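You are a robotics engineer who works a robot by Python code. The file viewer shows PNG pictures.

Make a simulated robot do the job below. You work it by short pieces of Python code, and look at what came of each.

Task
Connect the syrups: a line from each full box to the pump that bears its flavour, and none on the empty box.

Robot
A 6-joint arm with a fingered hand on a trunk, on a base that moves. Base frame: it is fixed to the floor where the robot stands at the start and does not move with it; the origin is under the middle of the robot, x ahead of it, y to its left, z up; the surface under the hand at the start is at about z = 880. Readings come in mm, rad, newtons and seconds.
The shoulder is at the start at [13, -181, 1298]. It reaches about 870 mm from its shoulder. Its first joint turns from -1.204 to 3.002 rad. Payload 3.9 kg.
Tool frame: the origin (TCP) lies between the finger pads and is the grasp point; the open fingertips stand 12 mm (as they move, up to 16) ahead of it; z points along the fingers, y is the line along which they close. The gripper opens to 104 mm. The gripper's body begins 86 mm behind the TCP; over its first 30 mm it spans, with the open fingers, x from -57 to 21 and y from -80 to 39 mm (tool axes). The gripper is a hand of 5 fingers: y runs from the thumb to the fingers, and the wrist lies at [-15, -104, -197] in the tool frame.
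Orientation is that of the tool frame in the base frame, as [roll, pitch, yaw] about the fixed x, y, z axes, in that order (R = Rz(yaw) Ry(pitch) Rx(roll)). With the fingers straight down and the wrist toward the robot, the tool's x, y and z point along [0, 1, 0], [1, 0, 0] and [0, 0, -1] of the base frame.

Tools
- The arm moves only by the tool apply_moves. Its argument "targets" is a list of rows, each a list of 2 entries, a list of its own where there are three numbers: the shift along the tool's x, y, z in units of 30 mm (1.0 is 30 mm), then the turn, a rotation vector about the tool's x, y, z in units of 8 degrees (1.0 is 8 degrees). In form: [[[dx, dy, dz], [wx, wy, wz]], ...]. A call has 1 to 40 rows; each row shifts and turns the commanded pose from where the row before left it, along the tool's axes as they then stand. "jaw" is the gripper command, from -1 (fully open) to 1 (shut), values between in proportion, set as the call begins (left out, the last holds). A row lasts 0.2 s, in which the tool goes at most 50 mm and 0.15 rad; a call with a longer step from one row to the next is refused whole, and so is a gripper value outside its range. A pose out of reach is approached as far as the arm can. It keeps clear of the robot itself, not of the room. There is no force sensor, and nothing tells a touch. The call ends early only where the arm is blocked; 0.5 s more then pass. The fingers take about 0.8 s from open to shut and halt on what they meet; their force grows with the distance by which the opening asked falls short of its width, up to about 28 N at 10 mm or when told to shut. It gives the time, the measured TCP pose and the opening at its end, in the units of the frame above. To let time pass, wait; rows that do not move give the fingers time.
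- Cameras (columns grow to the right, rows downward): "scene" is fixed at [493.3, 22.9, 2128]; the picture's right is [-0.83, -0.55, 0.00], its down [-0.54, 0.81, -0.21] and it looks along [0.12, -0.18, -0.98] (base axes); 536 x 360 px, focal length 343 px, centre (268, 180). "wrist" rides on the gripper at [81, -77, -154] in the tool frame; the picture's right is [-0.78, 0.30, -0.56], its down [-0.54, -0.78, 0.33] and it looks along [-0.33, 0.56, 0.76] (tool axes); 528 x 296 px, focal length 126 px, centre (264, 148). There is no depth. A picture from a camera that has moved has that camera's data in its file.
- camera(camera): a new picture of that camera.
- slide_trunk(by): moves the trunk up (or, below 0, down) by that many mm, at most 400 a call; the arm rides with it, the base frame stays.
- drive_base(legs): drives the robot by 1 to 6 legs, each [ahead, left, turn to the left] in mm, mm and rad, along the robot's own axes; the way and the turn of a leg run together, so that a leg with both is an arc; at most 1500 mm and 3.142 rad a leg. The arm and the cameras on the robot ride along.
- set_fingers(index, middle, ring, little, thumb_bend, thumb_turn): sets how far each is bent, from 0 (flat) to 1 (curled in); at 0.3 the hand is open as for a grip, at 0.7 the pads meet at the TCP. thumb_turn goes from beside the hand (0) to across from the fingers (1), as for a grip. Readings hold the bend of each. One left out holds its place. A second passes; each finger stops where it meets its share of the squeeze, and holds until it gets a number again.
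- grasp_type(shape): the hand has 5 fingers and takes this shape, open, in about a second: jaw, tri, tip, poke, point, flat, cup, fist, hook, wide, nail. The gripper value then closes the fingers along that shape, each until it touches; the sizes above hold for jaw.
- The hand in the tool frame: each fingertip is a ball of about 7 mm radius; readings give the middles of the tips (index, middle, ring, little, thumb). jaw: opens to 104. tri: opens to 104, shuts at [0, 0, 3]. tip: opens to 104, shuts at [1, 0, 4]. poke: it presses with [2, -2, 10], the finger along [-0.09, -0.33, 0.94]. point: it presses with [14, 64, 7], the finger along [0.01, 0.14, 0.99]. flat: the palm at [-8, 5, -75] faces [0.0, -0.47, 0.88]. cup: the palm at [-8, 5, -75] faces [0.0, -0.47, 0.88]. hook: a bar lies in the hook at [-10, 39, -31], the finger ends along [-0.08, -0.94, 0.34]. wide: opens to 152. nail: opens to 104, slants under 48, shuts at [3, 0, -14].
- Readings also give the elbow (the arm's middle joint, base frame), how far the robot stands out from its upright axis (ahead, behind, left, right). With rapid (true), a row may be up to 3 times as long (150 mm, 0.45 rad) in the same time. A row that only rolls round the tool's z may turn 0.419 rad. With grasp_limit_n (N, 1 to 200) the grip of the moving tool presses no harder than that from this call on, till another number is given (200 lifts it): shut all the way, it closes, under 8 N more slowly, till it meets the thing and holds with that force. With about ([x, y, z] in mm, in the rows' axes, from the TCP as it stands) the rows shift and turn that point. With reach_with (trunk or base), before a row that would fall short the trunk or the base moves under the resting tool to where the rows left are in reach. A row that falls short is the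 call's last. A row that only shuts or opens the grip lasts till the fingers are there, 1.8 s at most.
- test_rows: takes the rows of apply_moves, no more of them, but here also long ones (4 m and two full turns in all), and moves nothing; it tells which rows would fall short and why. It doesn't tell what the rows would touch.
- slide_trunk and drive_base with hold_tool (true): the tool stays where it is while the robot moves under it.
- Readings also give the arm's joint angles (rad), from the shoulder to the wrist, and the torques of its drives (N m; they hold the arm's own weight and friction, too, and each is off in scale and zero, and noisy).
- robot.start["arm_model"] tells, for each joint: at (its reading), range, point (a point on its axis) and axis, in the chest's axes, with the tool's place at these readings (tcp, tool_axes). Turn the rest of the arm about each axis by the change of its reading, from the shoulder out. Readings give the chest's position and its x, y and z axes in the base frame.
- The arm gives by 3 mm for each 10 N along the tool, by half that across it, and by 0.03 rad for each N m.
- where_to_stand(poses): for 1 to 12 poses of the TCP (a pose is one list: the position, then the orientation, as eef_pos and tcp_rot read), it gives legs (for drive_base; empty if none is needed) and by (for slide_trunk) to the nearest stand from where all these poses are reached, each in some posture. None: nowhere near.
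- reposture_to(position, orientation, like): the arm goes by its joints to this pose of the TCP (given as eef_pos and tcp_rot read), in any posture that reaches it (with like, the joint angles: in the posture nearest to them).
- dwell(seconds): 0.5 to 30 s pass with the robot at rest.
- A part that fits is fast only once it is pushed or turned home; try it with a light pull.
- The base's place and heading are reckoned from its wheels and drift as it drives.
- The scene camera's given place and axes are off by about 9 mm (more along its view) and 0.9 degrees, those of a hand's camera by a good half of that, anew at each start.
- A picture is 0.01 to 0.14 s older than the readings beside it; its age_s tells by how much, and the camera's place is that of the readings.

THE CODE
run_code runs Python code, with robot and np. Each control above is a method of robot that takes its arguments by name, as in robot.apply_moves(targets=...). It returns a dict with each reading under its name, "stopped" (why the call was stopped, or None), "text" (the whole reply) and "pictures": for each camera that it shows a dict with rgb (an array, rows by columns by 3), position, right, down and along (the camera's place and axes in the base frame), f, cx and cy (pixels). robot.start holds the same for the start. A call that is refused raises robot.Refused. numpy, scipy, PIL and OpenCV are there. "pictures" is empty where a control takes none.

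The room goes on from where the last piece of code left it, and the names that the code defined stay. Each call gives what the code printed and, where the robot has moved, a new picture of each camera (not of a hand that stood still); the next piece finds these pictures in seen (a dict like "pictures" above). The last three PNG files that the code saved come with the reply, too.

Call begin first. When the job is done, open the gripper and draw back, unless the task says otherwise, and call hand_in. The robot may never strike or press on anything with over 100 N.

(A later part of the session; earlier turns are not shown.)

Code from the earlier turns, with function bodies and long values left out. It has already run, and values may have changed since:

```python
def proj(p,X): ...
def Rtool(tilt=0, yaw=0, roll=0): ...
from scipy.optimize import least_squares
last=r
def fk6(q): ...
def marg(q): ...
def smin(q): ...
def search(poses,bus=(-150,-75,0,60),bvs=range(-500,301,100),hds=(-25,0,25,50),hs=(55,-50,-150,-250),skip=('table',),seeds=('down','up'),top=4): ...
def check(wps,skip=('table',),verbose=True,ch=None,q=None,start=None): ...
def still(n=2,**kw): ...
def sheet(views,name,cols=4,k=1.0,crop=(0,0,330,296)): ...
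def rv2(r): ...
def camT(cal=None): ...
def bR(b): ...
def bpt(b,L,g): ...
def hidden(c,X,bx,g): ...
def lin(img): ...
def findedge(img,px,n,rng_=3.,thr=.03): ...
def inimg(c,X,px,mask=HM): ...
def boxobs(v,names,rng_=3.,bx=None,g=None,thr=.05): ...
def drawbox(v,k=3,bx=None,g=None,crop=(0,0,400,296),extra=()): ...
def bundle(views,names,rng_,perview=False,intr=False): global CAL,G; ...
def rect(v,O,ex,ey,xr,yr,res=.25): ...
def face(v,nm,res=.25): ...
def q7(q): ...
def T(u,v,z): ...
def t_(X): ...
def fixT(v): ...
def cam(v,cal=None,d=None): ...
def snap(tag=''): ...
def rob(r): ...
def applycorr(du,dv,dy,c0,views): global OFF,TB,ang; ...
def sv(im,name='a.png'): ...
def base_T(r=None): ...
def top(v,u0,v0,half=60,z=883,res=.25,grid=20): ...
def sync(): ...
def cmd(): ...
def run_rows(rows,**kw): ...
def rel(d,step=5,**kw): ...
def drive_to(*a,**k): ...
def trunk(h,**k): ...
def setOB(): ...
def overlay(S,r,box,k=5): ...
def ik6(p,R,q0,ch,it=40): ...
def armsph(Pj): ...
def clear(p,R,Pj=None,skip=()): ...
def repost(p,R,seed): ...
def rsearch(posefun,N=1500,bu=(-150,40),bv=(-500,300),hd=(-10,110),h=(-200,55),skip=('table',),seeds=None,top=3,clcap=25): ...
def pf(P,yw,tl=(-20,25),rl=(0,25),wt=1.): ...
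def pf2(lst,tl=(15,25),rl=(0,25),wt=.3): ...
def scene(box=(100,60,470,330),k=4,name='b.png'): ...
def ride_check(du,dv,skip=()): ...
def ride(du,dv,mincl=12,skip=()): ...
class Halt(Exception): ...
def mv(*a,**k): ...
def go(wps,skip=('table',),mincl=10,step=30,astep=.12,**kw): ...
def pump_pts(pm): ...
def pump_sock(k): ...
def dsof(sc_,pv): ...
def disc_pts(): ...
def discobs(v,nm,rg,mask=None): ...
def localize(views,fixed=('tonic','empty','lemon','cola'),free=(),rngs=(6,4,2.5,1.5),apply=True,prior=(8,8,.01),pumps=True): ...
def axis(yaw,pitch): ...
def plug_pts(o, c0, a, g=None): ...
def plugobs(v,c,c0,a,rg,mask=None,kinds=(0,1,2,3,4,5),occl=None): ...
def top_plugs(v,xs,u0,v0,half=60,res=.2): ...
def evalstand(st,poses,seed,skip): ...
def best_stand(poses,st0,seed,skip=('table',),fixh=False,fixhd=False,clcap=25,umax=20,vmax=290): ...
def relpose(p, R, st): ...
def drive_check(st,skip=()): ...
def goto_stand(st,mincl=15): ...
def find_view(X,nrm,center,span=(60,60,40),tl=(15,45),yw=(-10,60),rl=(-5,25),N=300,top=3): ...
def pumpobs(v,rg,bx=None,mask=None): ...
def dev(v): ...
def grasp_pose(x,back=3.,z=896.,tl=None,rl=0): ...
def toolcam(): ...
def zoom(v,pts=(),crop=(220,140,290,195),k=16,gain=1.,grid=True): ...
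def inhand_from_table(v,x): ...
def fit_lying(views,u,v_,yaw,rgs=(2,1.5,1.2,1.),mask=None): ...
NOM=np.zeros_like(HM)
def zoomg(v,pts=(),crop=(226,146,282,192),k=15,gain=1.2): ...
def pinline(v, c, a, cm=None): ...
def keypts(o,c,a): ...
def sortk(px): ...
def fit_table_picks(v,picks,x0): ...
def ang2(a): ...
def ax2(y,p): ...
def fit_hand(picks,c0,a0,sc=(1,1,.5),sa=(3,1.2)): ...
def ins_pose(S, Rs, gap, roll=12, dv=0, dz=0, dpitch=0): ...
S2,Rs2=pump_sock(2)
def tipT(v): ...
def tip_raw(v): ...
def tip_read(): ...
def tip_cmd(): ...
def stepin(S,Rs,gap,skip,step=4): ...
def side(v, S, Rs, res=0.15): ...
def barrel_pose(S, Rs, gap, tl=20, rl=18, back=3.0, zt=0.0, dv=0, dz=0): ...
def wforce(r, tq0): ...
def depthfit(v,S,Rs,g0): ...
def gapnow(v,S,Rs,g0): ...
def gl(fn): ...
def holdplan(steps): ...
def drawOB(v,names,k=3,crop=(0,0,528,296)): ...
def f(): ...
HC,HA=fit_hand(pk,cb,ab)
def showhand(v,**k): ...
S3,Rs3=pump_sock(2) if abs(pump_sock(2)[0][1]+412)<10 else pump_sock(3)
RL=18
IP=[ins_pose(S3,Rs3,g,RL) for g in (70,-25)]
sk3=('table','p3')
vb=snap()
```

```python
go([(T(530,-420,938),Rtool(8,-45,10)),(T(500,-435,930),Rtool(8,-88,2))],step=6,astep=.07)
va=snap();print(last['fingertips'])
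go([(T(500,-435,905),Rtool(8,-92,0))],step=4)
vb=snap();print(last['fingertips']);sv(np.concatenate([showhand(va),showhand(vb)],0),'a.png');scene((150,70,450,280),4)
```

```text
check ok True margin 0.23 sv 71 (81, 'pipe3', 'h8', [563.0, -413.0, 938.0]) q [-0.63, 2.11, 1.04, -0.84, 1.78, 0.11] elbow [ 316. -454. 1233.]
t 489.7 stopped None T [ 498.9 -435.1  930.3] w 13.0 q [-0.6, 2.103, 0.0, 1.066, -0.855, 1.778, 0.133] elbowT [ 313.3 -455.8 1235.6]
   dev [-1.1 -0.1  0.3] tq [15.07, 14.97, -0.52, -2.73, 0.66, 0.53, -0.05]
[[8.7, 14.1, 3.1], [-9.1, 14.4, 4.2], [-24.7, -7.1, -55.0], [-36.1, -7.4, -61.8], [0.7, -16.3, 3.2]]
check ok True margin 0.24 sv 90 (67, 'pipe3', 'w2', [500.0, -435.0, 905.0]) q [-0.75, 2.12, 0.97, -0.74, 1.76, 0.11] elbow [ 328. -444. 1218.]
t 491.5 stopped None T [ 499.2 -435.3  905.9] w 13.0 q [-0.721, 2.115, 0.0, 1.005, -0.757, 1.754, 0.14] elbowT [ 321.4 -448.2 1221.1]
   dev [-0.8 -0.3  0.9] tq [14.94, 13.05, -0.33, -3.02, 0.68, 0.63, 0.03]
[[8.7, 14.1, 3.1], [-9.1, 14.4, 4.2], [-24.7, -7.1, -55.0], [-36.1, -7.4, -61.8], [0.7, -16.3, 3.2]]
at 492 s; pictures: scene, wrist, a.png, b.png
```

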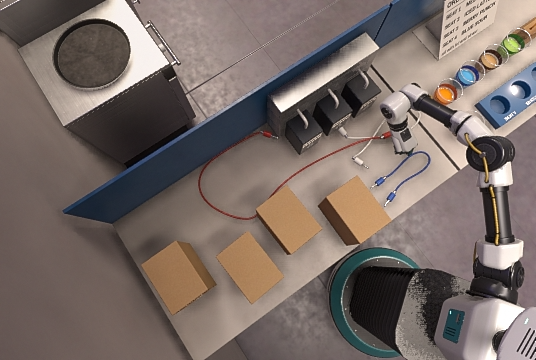

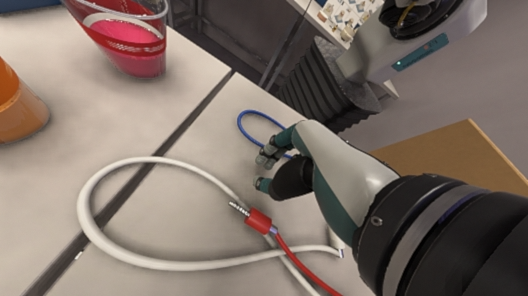

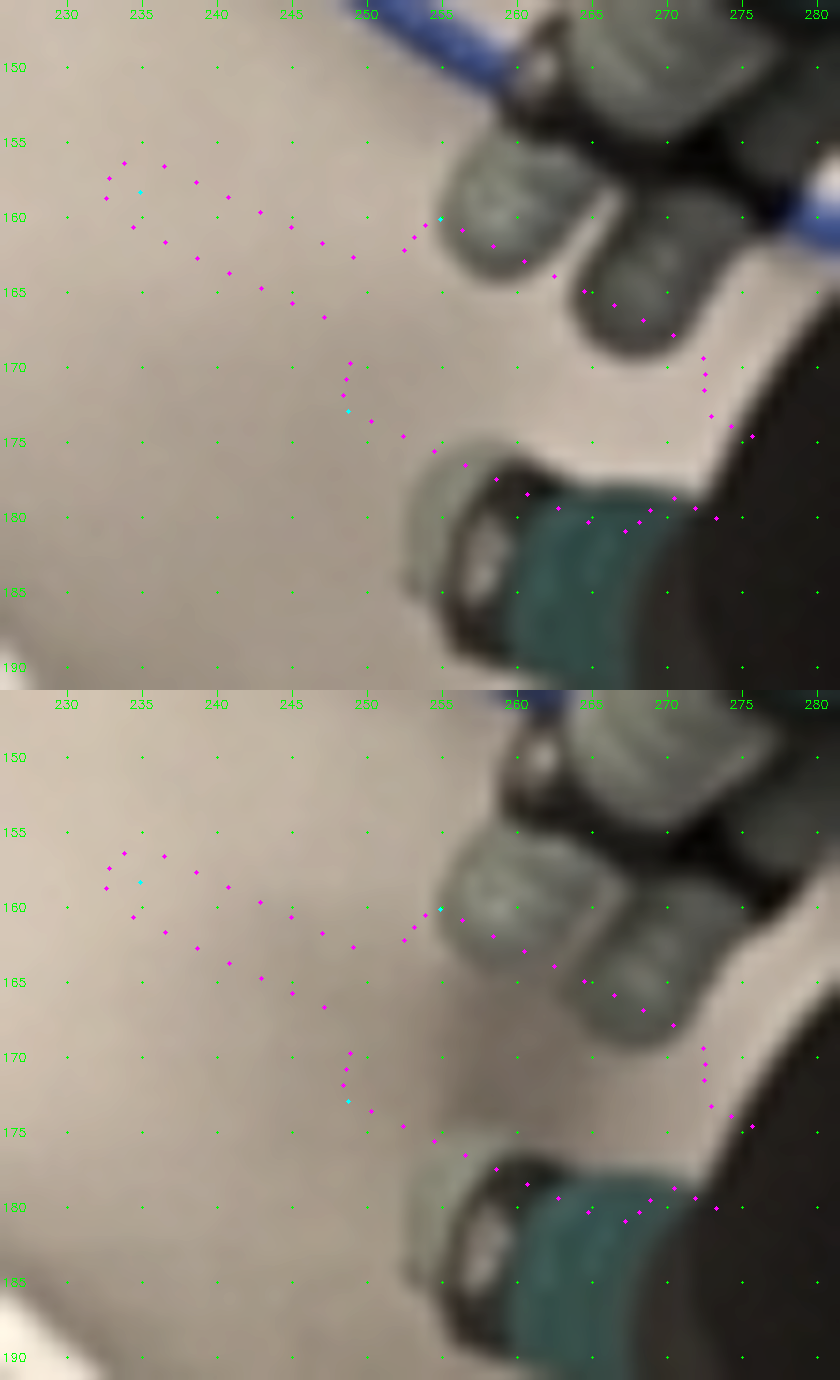

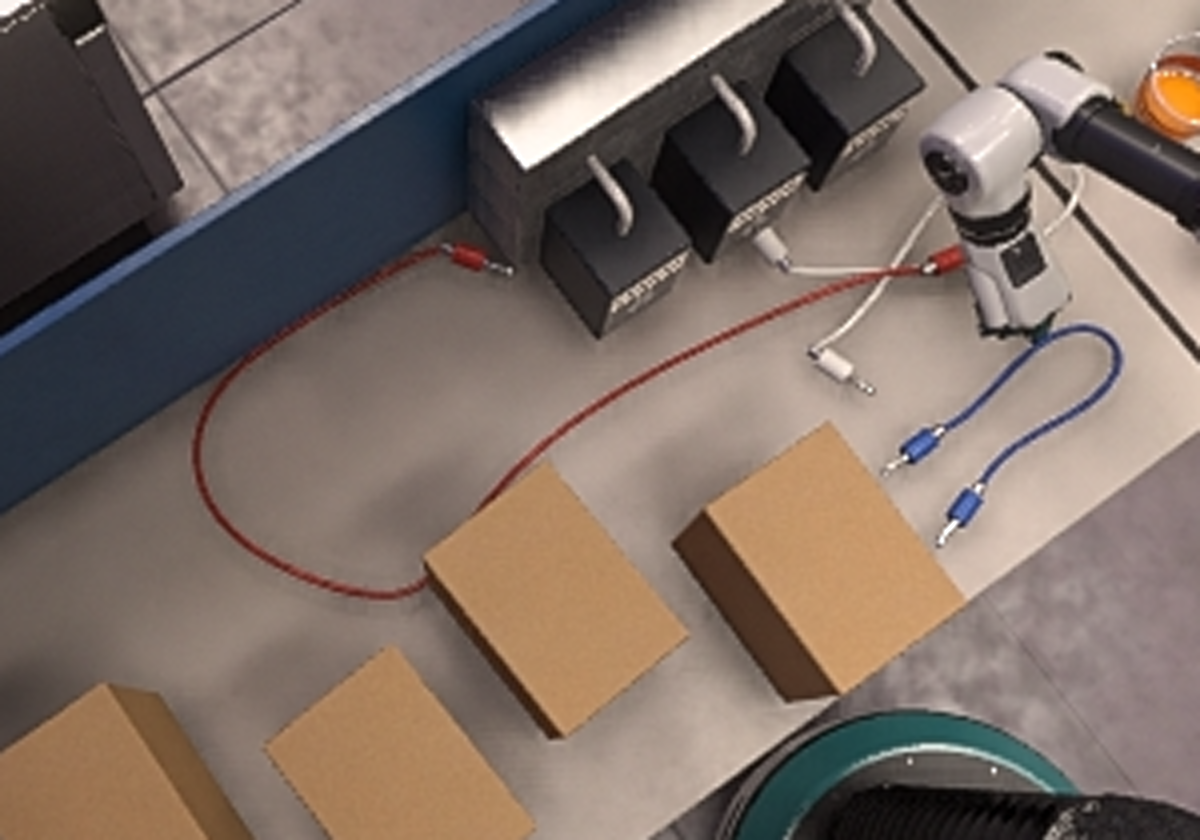

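```python
go([(T(540,-410,960),Rtool(8,-90,2))],step=15,jaw=.36)
va=snap();localize([va],rngs=(4,3,2,1.5));sv(top(va,560,-410,half=100,res=.25,z=888),'a.png')
```

```text
check ok True margin 0.13 sv 80 (64, 'pipe3', 'w2', [510.0, -429.0, 919.0]) q [-0.81, 2.25, 0.78, -0.64, 1.88, 0.01] elbow [ 342. -404. 1231.]
t 493.0 stopped None T [ 539.5 -410.5  960.3] w 30.5 q [-0.784, 2.253, 0.0, 0.808, -0.651, 1.873, 0.035] elbowT [ 336.9 -405.9 1234. ]
   dev [-0.5 -0.5  0.3] tq [17.35, 12.76, -0.47, -3.73, 0.69, 0.58, -0.07]
loc n 19 med 0.05 corr [-1.2 -0.4] yaw 0.01 {}
at 493 s; pictures: scene, wrist, a.png
```

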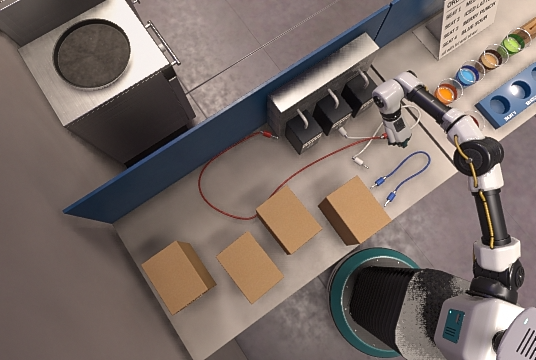

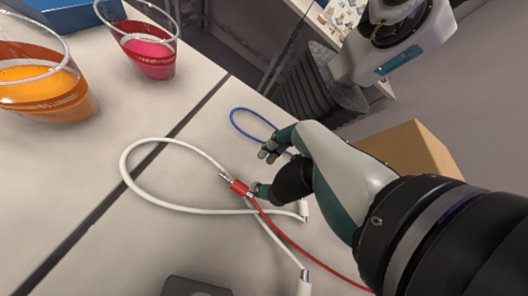

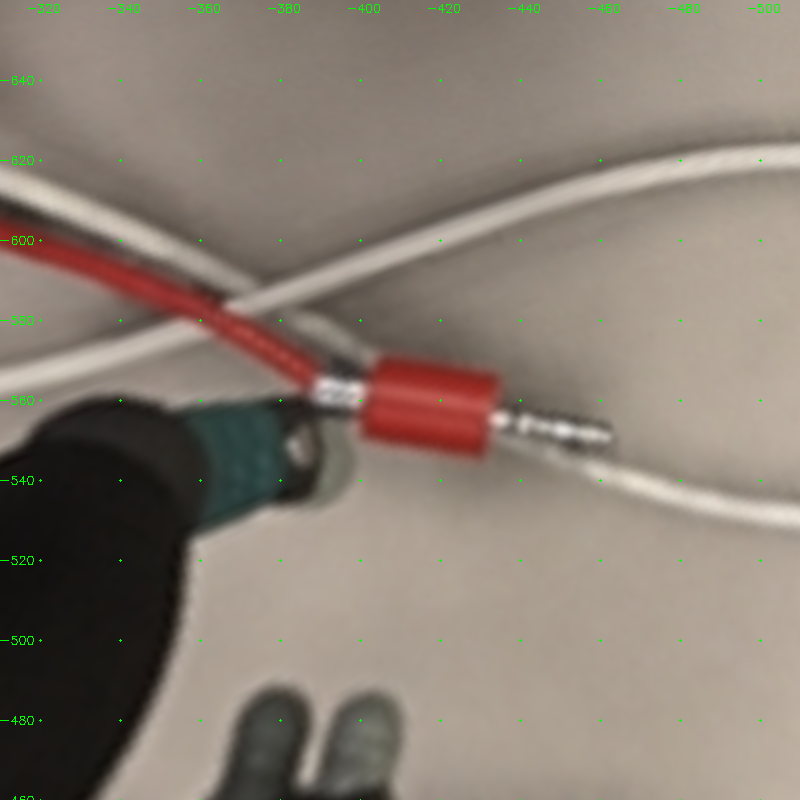

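```python
def fit_free(views,x0,rgs=(2,1.5,1.2,1.),mask=None,pr=(3,3,4,4,6)):
    x=np.array(x0,float);x0=x.copy()
    ax_=lambda x:axis(np.radians(x[3]),np.radians(x[4]))
    for rg in rgs:
        obs=[plugobs(v,cam(v),x[:3],ax_(x),rg,NOM if mask is None else mask,kinds=(0,3,4)) for v in views]
        def raw(x):
            res=[np.zeros(0)]
            for v,(i,e,n) in zip(views,obs):
                c_=cam(v)
                if len(i): X,_,_=plug_pts(c_['position'],x[:3],ax_(x));res.append(((proj(c_,X[i])-e)*n).sum(1))
            return np.concatenate(res)
        x=least_squares(lambda x:np.r_[rob(raw(x)/.4),(x-x0)/pr],x).x
    print('plug3d',x,'n',len(raw(x)),'med %.2f'%np.median(np.abs(raw(x))));return x
x5=fit_free([vb,va],[560,-419,896,-99,0])
for rl_ in (0,3):
    check([grasp_pose(x5[[0,1,3]],0,940,8,rl_),grasp_pose(x5[[0,1,3]],0,899.5,8,rl_)],start=cmd())
print(base_T())
```

```text
plug3d [ 560.3 -418.9  896.  -101.6  -11.1] n 56 med 0.12
check ok False margin 0.00 sv 21 (24, 'pipe3', 'h7', [560.0, -419.0, 913.0]) q [-1.15, 2.28, 0.33, -0.29, 2.0, -0.01] elbow [ 361. -384. 1164.]
check ok True margin 0.01 sv 46 (13, 'pipe3', 'w1', [560.0, -419.0, 900.0]) q [-1.14, 2.26, 0.5, -0.36, 1.87, 0.05] elbow [ 360. -390. 1165.]
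(-91.68908080059228, -164.67450115196195, 33.60307660125652)
at 493 s; pictures: none, as the robot has not moved
```

```python
GP=[grasp_pose(x5[[0,1,3]],0,940,8,2),grasp_pose(x5[[0,1,3]],0,899.5,8,2),(T(497,-450,893),Rtool(8,-100,0)),(T(540,-420,940),Rtool(8,-30,5))]+IP
st=best_stand(GP,(-50,-230,38,-160),[-0.8,2.2,0.9,-0.6,1.7,0.1],skip=sk3,fixh=True)
```

```text
stand [ -29. -204.   30. -160.] E 0.0 m 0.28 sv 77 (11, 'pipe3', 'w2') [-0.75, 2.27, 1.04, -0.53, 1.73, 0.31] [-0.59, 2.28, 1.21, -1.08, 1.12, -1.08]
at 493 s; pictures: none, as the robot has not moved
```

```python
go([(T(550,-410,965),Rtool(8,-60,10))],step=15)
r=drive_to(-29,-204,30,hold_tool=True);v1=sync();localize([v1],rngs=(5,3,2,1.5))
go([(T(545,-410,945),Rtool(15,-10,15))],step=15);v2=snap();localize([v1,v2],rngs=(3,2,1.5))
x5=fit_free([vb,va,v1,v2],[560,-419,896,-100,-4])
sv(np.concatenate([top(v,560,-420,half=60,res=.2,z=896) for v in (v1,v2)],1),'a.png')
```

```text
check ok True margin 0.16 sv 85 (78, 'pipe3', 'w2', [540.0, -410.0, 961.0]) q [-0.55, 2.22, 1.09, -0.98, 1.65, -0.25] elbow [ 313. -430. 1268.]
t 494.4 stopped None T [ 547.9 -409.   965.7] w 30.5 q [-0.532, 2.229, 0.0, 1.108, -0.984, 1.651, -0.236] elbowT [ 309.9 -432.7 1273. ]
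   dev [-2.1  1.   0.7] tq [16.15, 15.03, -0.48, -2.95, 0.35, 0.33, 0.0]
t 497.4 stopped None T [ 548.3 -407.8  967.2] w 30.5 q [-0.45, 2.321, 0.0, 1.415, -0.929, 1.566, -0.03] elbowT [ 342.9 -477.5 1304.7]
base [ -32.2 -205.8   29.8]
loc n 44 med 0.14 corr [ 1.9 -2.8] yaw -0.15 {}
check ok True margin 0.26 sv 78 (92, 'p3', 'h5', [550.0, -411.0, 964.0]) q [-0.16, 2.09, 1.81, -1.54, 1.39, -0.42] elbow [ 307. -554. 1280.]
t 500.1 stopped None T [ 544.7 -411.   945.5] w 30.5 q [-0.159, 2.101, 0.0, 1.817, -1.536, 1.384, -0.405] elbowT [ 304.5 -551.7 1285.7]
   dev [-0.3 -1.   0.5] tq [12.71, 15.47, -0.48, -1.7, 0.18, 0.2, 0.03]
loc n 114 med 0.12 corr [-0.3  1.1] yaw -0.02 {}
plug3d [ 560.6 -419.9  897.3 -100.9   -5.9] n 110 med 0.17
at 500 s; pictures: scene, wrist, a.png
```

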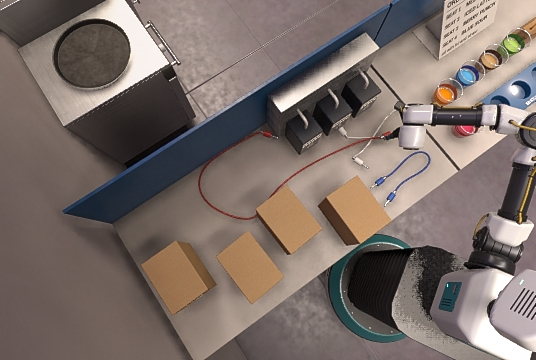

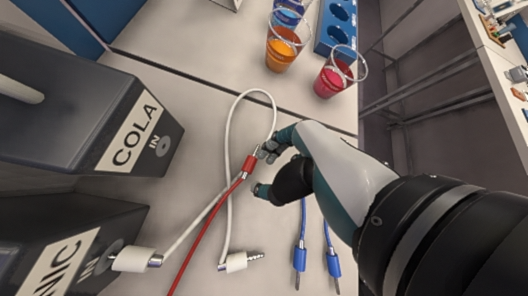

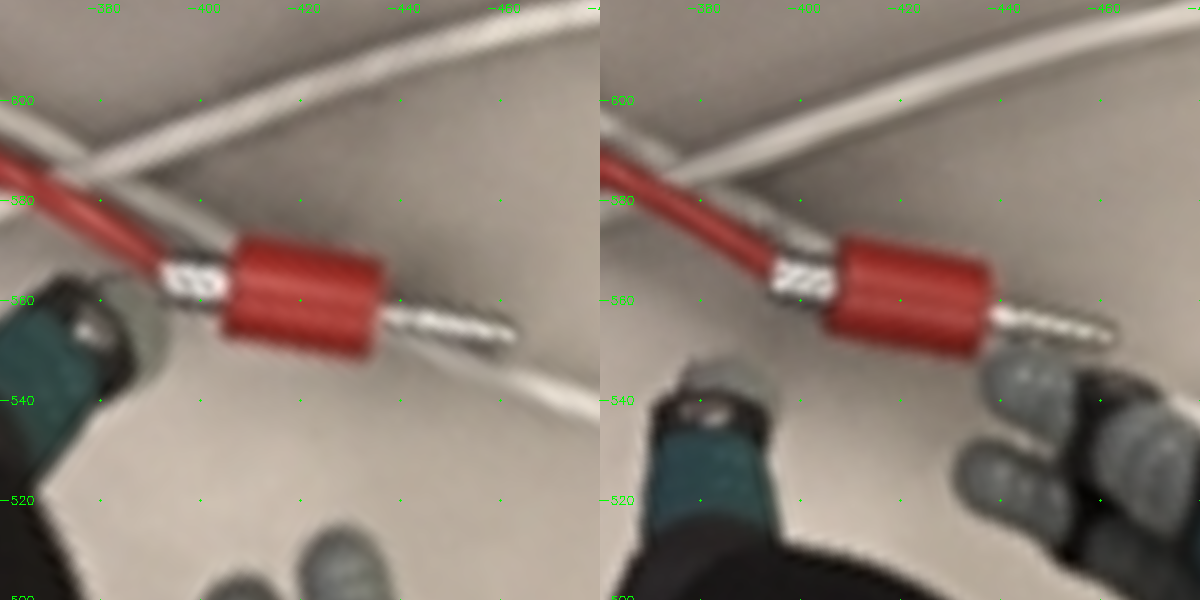

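```python
xg=np.array([560.6,-419.5,-100.5])
go([grasp_pose(xg,0,950,2,4),grasp_pose(xg,0,925,2,4)],step=15,mincl=8)
v3=snap();x5=fit_free([v3],x5,pr=(3,3,1,3,2));dv_=dev(v3)[0];print(dv_)
xg=np.array([x5[0]-dv_[0],x5[1]-dv_[1],x5[3]])
go([grasp_pose(xg,0,900,2,4)],step=6,mincl=5)
va=snap();still(5,jaw=.84);vb=snap();print(last['fingertips'])
rel([0,0,20]);vc=snap();print(last['fingertips']);sv(np.concatenate([np.concatenate([zoomg(va,k=12),zoomg(vb,k=12)],1),np.concatenate([zoomg(vc,k=12),showhand(vc,k=12)],1)],0),'a.png')
```

```text
check ok True margin 0.30 sv 87 (37, 'pipe3', 'w1', [561.0, -420.0, 925.0]) q [-0.71, 2.23, 1.09, -0.52, 1.64, 0.26] elbow [ 377. -484. 1244.]
t 503.9 stopped None T [ 559.5 -419.6  925.4] w 30.5 q [-0.698, 2.231, 0.0, 1.112, -0.529, 1.641, 0.276] elbowT [ 376.2 -483.9 1244.8]
   dev [-1.1 -0.1  0.4] tq [17.9, 12.02, -0.35, -2.89, 0.71, 0.45, 0.03]
plug3d [ 561.4 -420.2  896.6 -101.7   -6.8] n 27 med 0.08
[ 1.2 -0.8 -1.3]
check ok True margin 0.34 sv 104 (24, 'pipe3', 'w1', [560.0, -419.0, 900.0]) q [-0.77, 2.22, 1.1, -0.5, 1.59, 0.26] elbow [ 382. -483. 1233.]
t 505.5 stopped None T [ 560.3 -421.2  899.9] w 30.5 q [-0.754, 2.225, 0.0, 1.11, -0.503, 1.587, 0.279] elbowT [ 379.2 -484.4 1236.8]
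   dev [ 0.2 -1.8 -0.1] tq [17.77, 12.19, -0.55, -2.95, 0.81, 0.51, 0.02]
t 507.5 stopped None T [ 559.8 -420.9  899.9] w 13.8 q [-0.752, 2.224, 0.0, 1.114, -0.504, 1.585, 0.281] elbowT [ 378.3 -481.1 1238.3]
[[9.2, 13.6, 4.4], [-8.2, 13.8, 3.6], [-24.9, -5.8, -65.3], [-35.2, -5.7, -69.8], [0.6, -16.2, 3.8]]
t 508.7 stopped None T [ 561.2 -419.5  919.3] w 13.2 q [-0.705, 2.224, 0.0, 1.115, -0.52, 1.623, 0.297] elbowT [ 375.4 -483.6 1242.8]
   dev [ 1.  -0.1 -0.7] tq [16.95, 13.01, -0.53, -3.31, 0.89, 0.6, 0.0]
[[9.2, 13.6, 4.4], [-8.6, 15.2, 4.3], [-25.1, -4.6, -65.6], [-37.0, -5.3, -71.1], [0.6, -16.2, 3.8]]
at 509 s; pictures: scene, wrist, a.png
```

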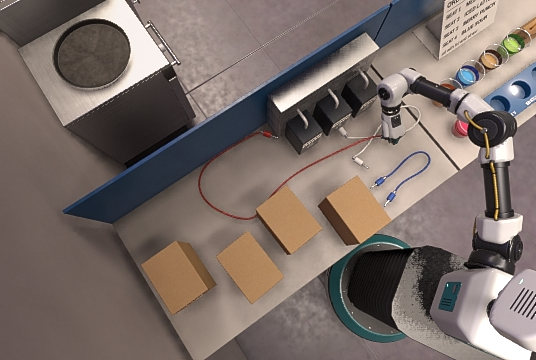

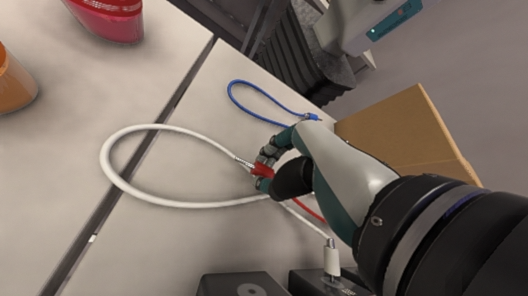

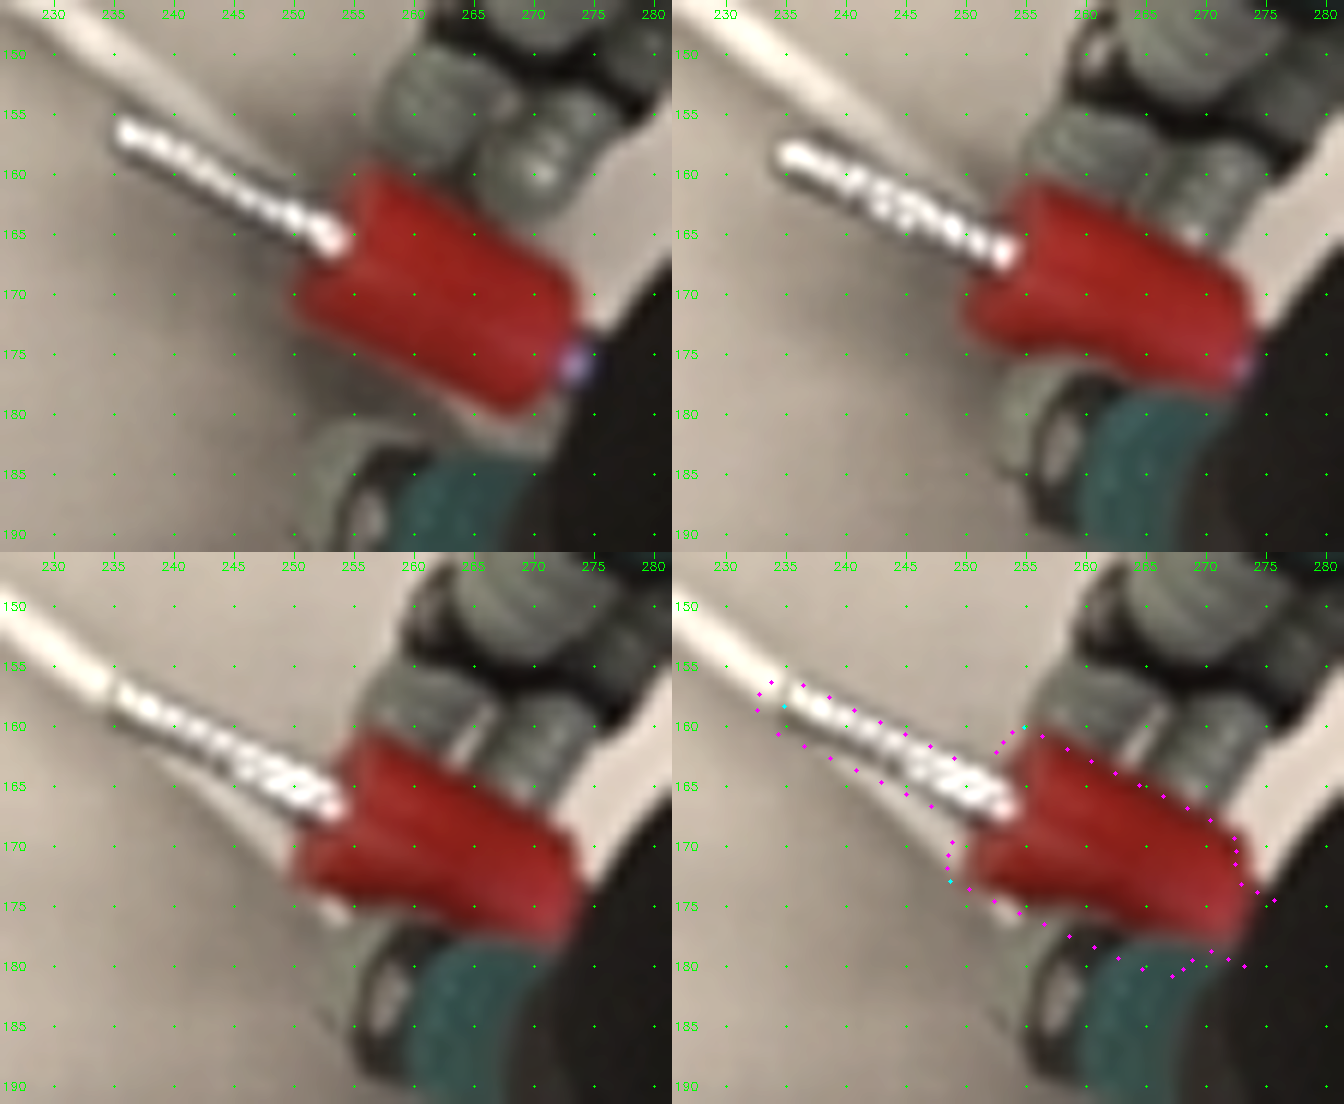

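```python
go([(T(497,-460,922),Rtool(8,-100,2))],step=6,astep=.06)
va=snap();print(last['fingertips'])
sv(top(va,500,-460,half=80,res=.2,z=883),'c.png');sv(showhand(va),'a.png');scene((150,70,450,280),4)
```

```text
check ok True margin 0.30 sv 95 (45, 'pipe3', 'w1', [544.0, -430.0, 920.0]) q [-0.47, 2.03, 1.33, -0.84, 1.7, 0.47] elbow [ 339. -546. 1235.]
t 511.8 stopped None T [ 498.7 -461.2  921.1] w 13.4 q [-0.466, 2.03, 0.0, 1.337, -0.836, 1.703, 0.478] elbowT [ 336.8 -546.7 1234.9]
   dev [ 1.7 -1.2 -0.9] tq [14.09, 15.38, -0.3, -1.98, 0.71, 0.68, 0.04]
[[9.2, 13.6, 4.4], [-8.6, 15.2, 4.3], [-25.1, -4.6, -65.6], [-37.0, -5.3, -71.1], [0.6, -16.2, 3.8]]
at 512 s; pictures: scene, wrist, c.png, a.png, b.png
```

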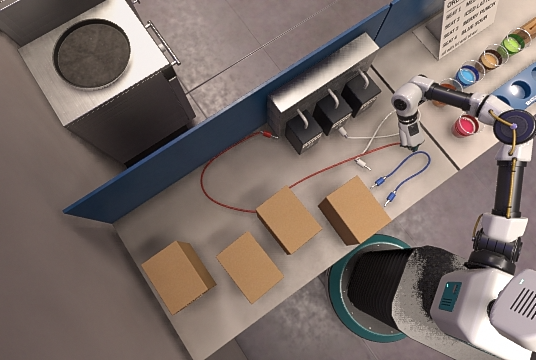

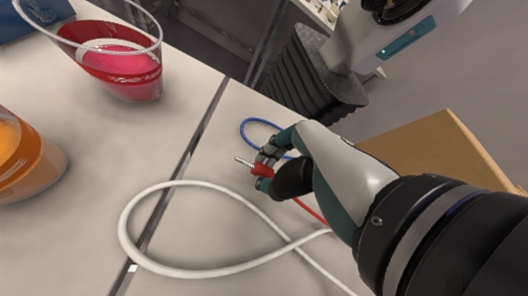

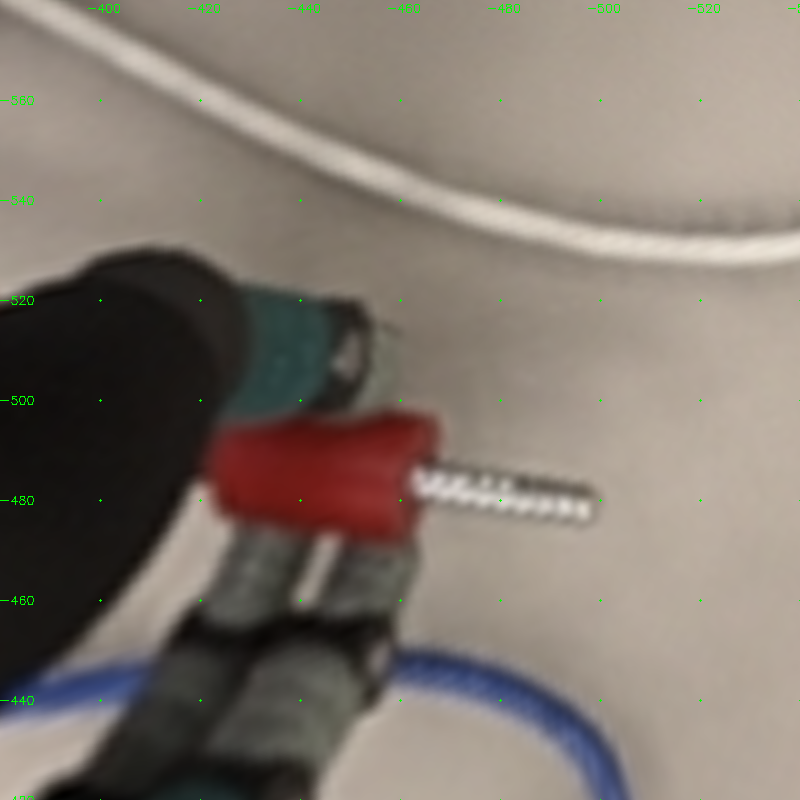

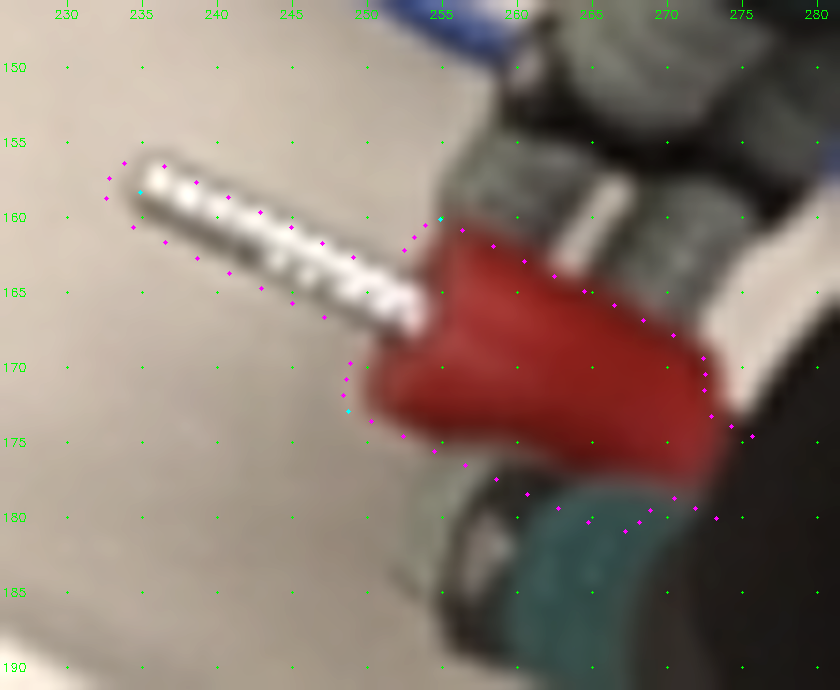

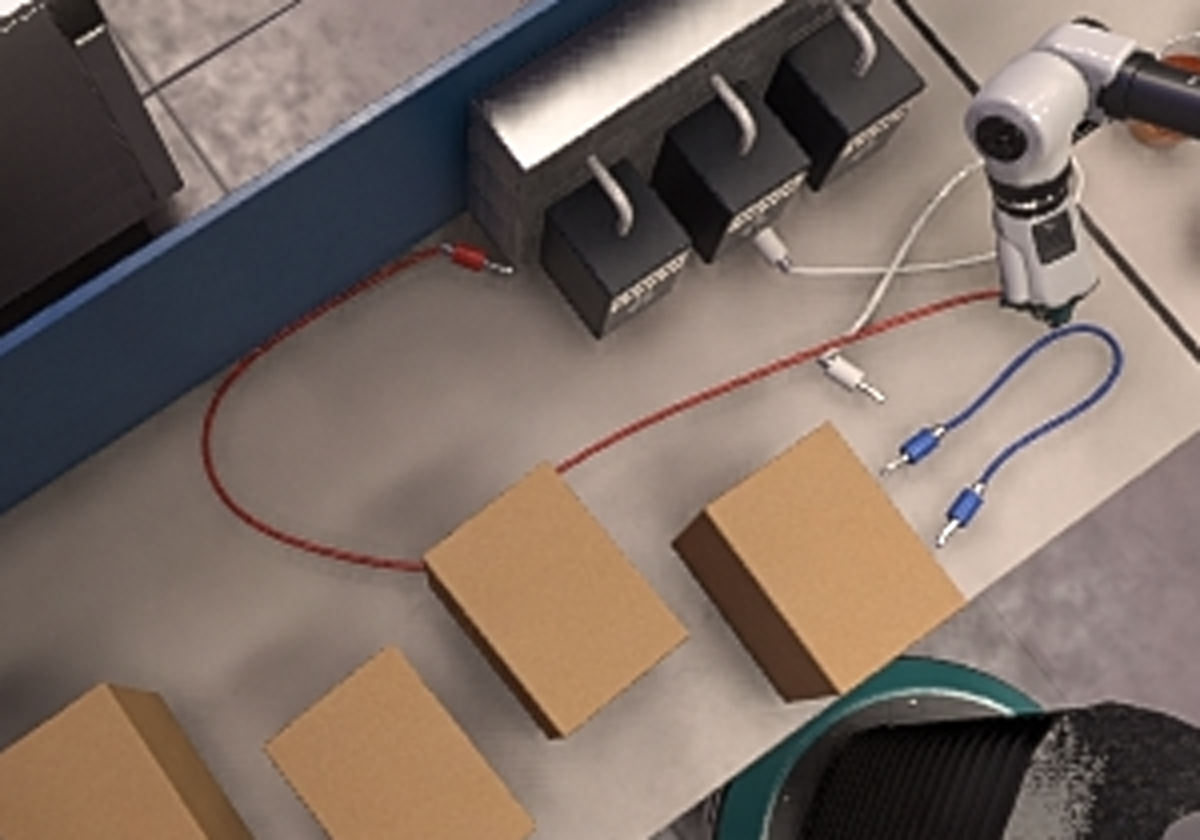

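```python
go([(T(496,-458,895),Rtool(8,-100,2))],step=5,mincl=5)
va=snap();still(4,jaw=.5);vb=snap();print(last['fingertips'])
localize([vb],apply=False,rngs=(3,2,1.5),prior=(1.5,1.5,.002));print(dev(vb))
sv(np.concatenate([showhand(va),showhand(vb)],0),'a.png')
```

```text
check ok True margin 0.34 sv 95 (67, 'p3', 'w2', [496.0, -458.0, 895.0]) q [-0.55, 2.04, 1.33, -0.82, 1.63, 0.45] elbow [ 346. -540. 1228.]
t 513.4 stopped None T [ 495.6 -458.7  893.9] w 14.0 q [-0.541, 2.037, 0.0, 1.342, -0.815, 1.628, 0.464] elbowT [ 345.3 -540.6 1230.9]
   dev [-0.4 -0.7 -1.1] tq [13.66, 15.58, -0.38, -2.03, 0.9, 0.51, -0.01]
t 515.1 stopped None T [ 497.  -459.5  894.7] w 25.3 q [-0.541, 2.037, 0.0, 1.34, -0.817, 1.63, 0.464] elbowT [ 345.3 -540.6 1230.9]
[[9.7, 20.0, 5.5], [-8.1, 19.9, 4.1], [-25.2, -6.7, -56.1], [-35.6, -7.9, -61.5], [-1.1, -21.3, 2.9]]
loc n 18 med 0.11 corr [-0.7 -0.6] yaw 0.03 {}
(array([ 0.7, -3.3,  0.8]), array([0.2, 0.1, 0. ]))
at 515 s; pictures: scene, wrist, a.png
```

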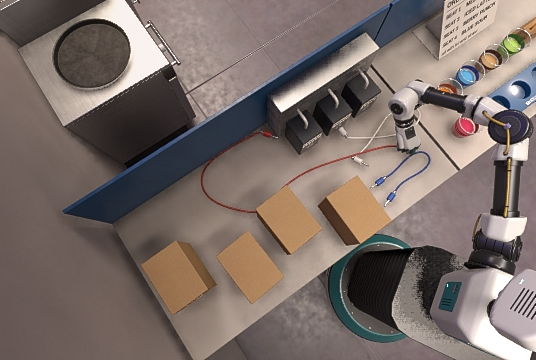

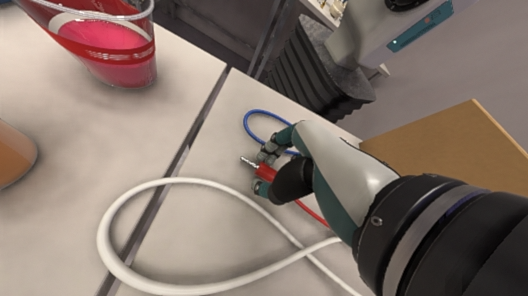

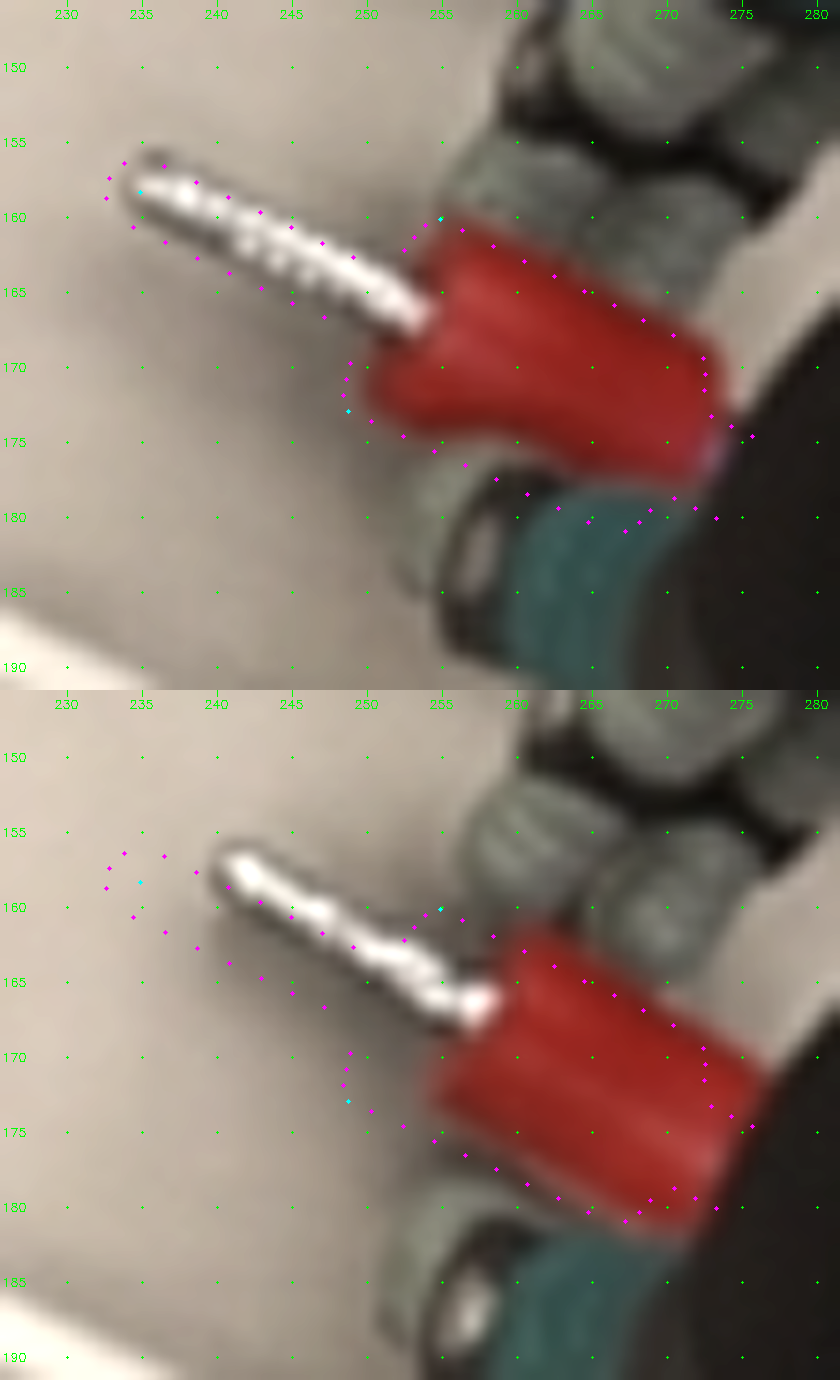

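```python
still(3,jaw=.36)
go([(T(496,-450,925),Rtool(8,-100,2))],step=10)
v1=snap()
go([(T(490,-440,930),Rtool(20,-20,-5))],step=15)
v2=snap();localize([v1,v2],apply=False,rngs=(3,2,1.5),prior=(1.5,1.5,.002))
x5=fit_free([v1,v2],[498,-452,890,-104,0])
def ovl(v,x5,k=12,m=26):
    c_=cam(v);X,_,_=plug_pts(c_['position'],x5[:3],axis(*np.radians(x5[3:])));P_=proj(c_,X);cx,cy=P_.mean(0).round().astype(int)
    return zoomg(v,[(P_,(255,0,255))],crop=(cx-m,cy-m,cx+m,cy+m),k=k)
sv(np.concatenate([ovl(v,x5) for v in (v1,v2)],1),'a.png')
```

```text
t 516.1 stopped None T [ 497.1 -459.4  894.7] w 31.7 q [-0.539, 2.037, 0.0, 1.34, -0.817, 1.63, 0.464] elbowT [ 345.3 -540.6 1230.9]
check ok True margin 0.32 sv 97 (75, 'pipe3', 'w2', [496.0, -454.0, 910.0]) q [-0.48, 2.05, 1.34, -0.81, 1.69, 0.48] elbow [ 341. -541. 1240.]
t 517.3 stopped None T [ 496.4 -450.6  924.7] w 31.7 q [-0.466, 2.051, 0.0, 1.358, -0.813, 1.691, 0.497] elbowT [ 337.7 -541.6 1239.3]
   dev [ 0.4 -0.6 -0.3] tq [13.44, 16.08, -0.46, -2.22, 0.98, 0.54, -0.07]
check ok True margin 0.24 sv 100 (73, 'pipe3', 'w3', [495.0, -448.0, 926.0]) q [-0.38, 2.32, 1.93, -1.53, 1.5, -0.03] elbow [ 337. -483. 1313.]
t 520.1 stopped None T [ 489.4 -440.1  930. ] w 31.7 q [-0.38, 2.334, 0.0, 1.941, -1.529, 1.499, -0.03] elbowT [ 333.2 -480.9 1317.4]
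   dev [-0.6 -0.1  0. ] tq [13.24, 12.36, -0.49, -2.11, 0.08, 0.51, -0.06]
loc n 54 med 0.11 corr [ 0.1 -2.2] yaw -0.00 {}
plug3d [ 497.2 -453.6  892.5 -105.    -6.8] n 48 med 0.09
at 520 s; pictures: scene, wrist, a.png
```

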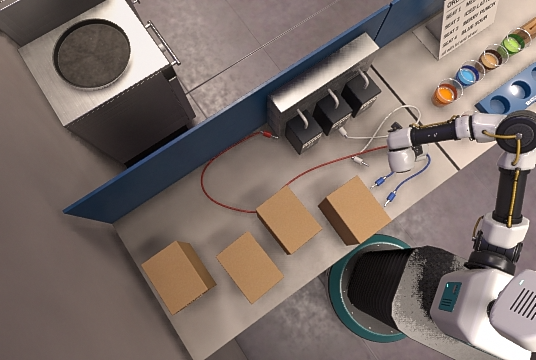

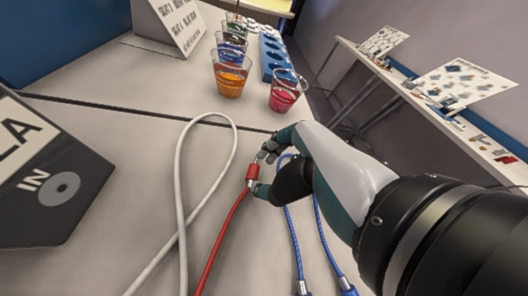

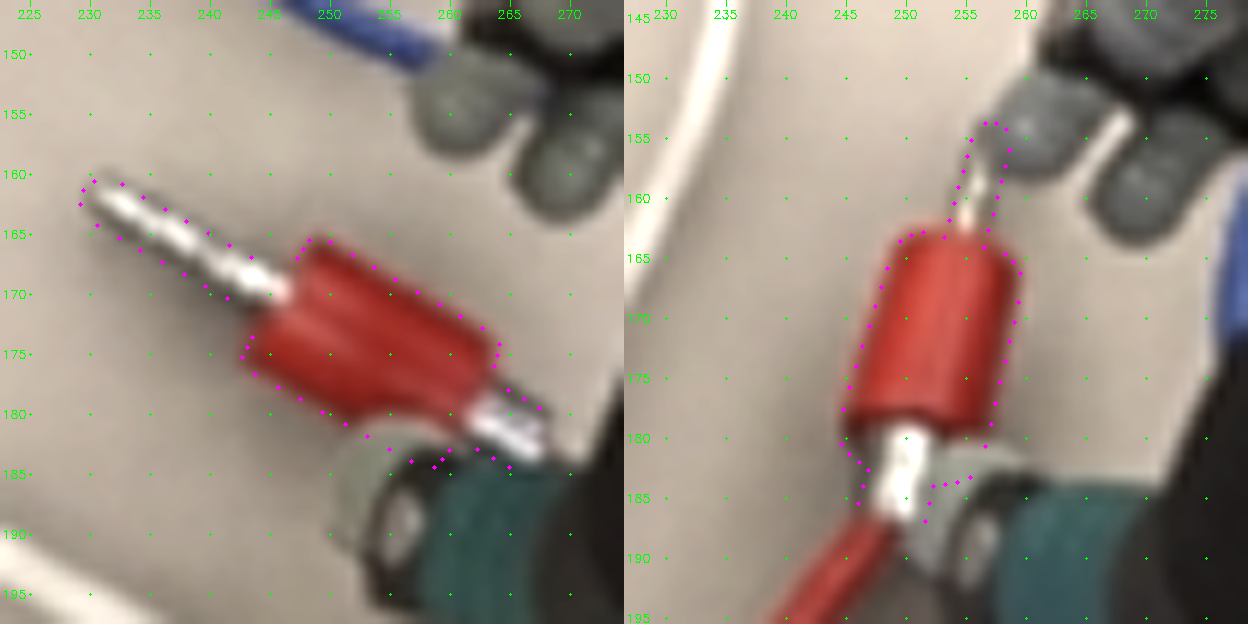

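```python
xg=x5[[0,1,3]]
go([grasp_pose(xg,0,925,8,1)],step=15)
v3=snap();localize([v3],apply=False,rngs=(3,2,1.5),prior=(1.5,1.5,.002));x6=fit_free([v3],x5,pr=(3,3,.5,3,1));dv_=dev(v3)[0];print(dv_)
xg=np.array([x6[0]-dv_[0],x6[1]-dv_[1],x6[3]+1.5])
go([grasp_pose(xg,-.5,895.2,8,1)],step=6,mincl=5)
va=snap();still(4,jaw=.72);vb=snap()
rel([0,0,-2.4],step=1.2);vc=snap();still(4,jaw=.85);vd=snap();print(last['fingertips'])
sv(np.concatenate([np.concatenate([showhand(va,k=12),showhand(vb,k=12)],1),np.concatenate([showhand(vc,k=12),showhand(vd,k=12)],1)],0),'a.png')
```

```text
check ok True margin 0.25 sv 96 (70, 'pipe3', 'w3', [495.0, -450.0, 926.0]) q [-0.5, 2.04, 1.3, -0.77, 1.7, 0.52] elbow [ 341. -542. 1235.]
t 523.2 stopped None T [ 497.6 -453.8  924.7] w 31.7 q [-0.476, 2.033, 0.0, 1.321, -0.78, 1.702, 0.541] elbowT [ 338.  -542.9 1235.7]
   dev [ 0.4 -0.2 -0.3] tq [14.38, 15.25, -0.41, -1.85, 0.82, 0.57, 0.05]
loc n 46 med 0.12 corr [-0.1  0.8] yaw 0.04 {}
plug3d [ 496.9 -452.5  892.4 -106.2   -6.9] n 25 med 0.09
[ 0.9 -1.8 -1.4]
check ok True margin 0.34 sv 96 (63, 'p3', 'w2', [496.0, -451.0, 895.0]) q [-0.57, 2.04, 1.31, -0.75, 1.63, 0.5] elbow [ 349. -538. 1226.]
t 524.7 stopped None T [ 496.8 -452.1  894. ] w 31.7 q [-0.557, 2.04, 0.0, 1.328, -0.759, 1.623, 0.52] elbowT [ 350.5 -538.8 1228.6]
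   dev [ 0.9 -0.9 -1.2] tq [14.49, 14.2, -0.49, -2.02, 0.78, 0.6, -0.01]
t 526.4 stopped None T [ 496.7 -452.1  894.1] w 17.9 q [-0.557, 2.039, 0.0, 1.328, -0.761, 1.625, 0.52] elbowT [ 344.6 -539.  1228.9]
t 527.4 stopped None T [ 495.6 -452.   895.4] w 18.6 q [-0.562, 2.042, 0.0, 1.326, -0.757, 1.621, 0.517] elbowT [ 345.6 -537.9 1229.5]
   dev [-0.3 -0.8  2.6] tq [13.14, 13.85, -0.55, -2.03, 0.69, 0.4, -0.08]
t 528.7 stopped None T [ 495.5 -452.1  895.4] w 15.8 q [-0.562, 2.042, 0.0, 1.326, -0.757, 1.621, 0.517] elbowT [ 345.6 -537.9 1229.5]
[[7.7, 15.0, 3.6], [-8.4, 14.9, 3.6], [-24.7, -3.3, -65.8], [-37.6, -6.1, -70.0], [-0.5, -14.3, 1.7]]
at 529 s; pictures: scene, wrist, a.png
```

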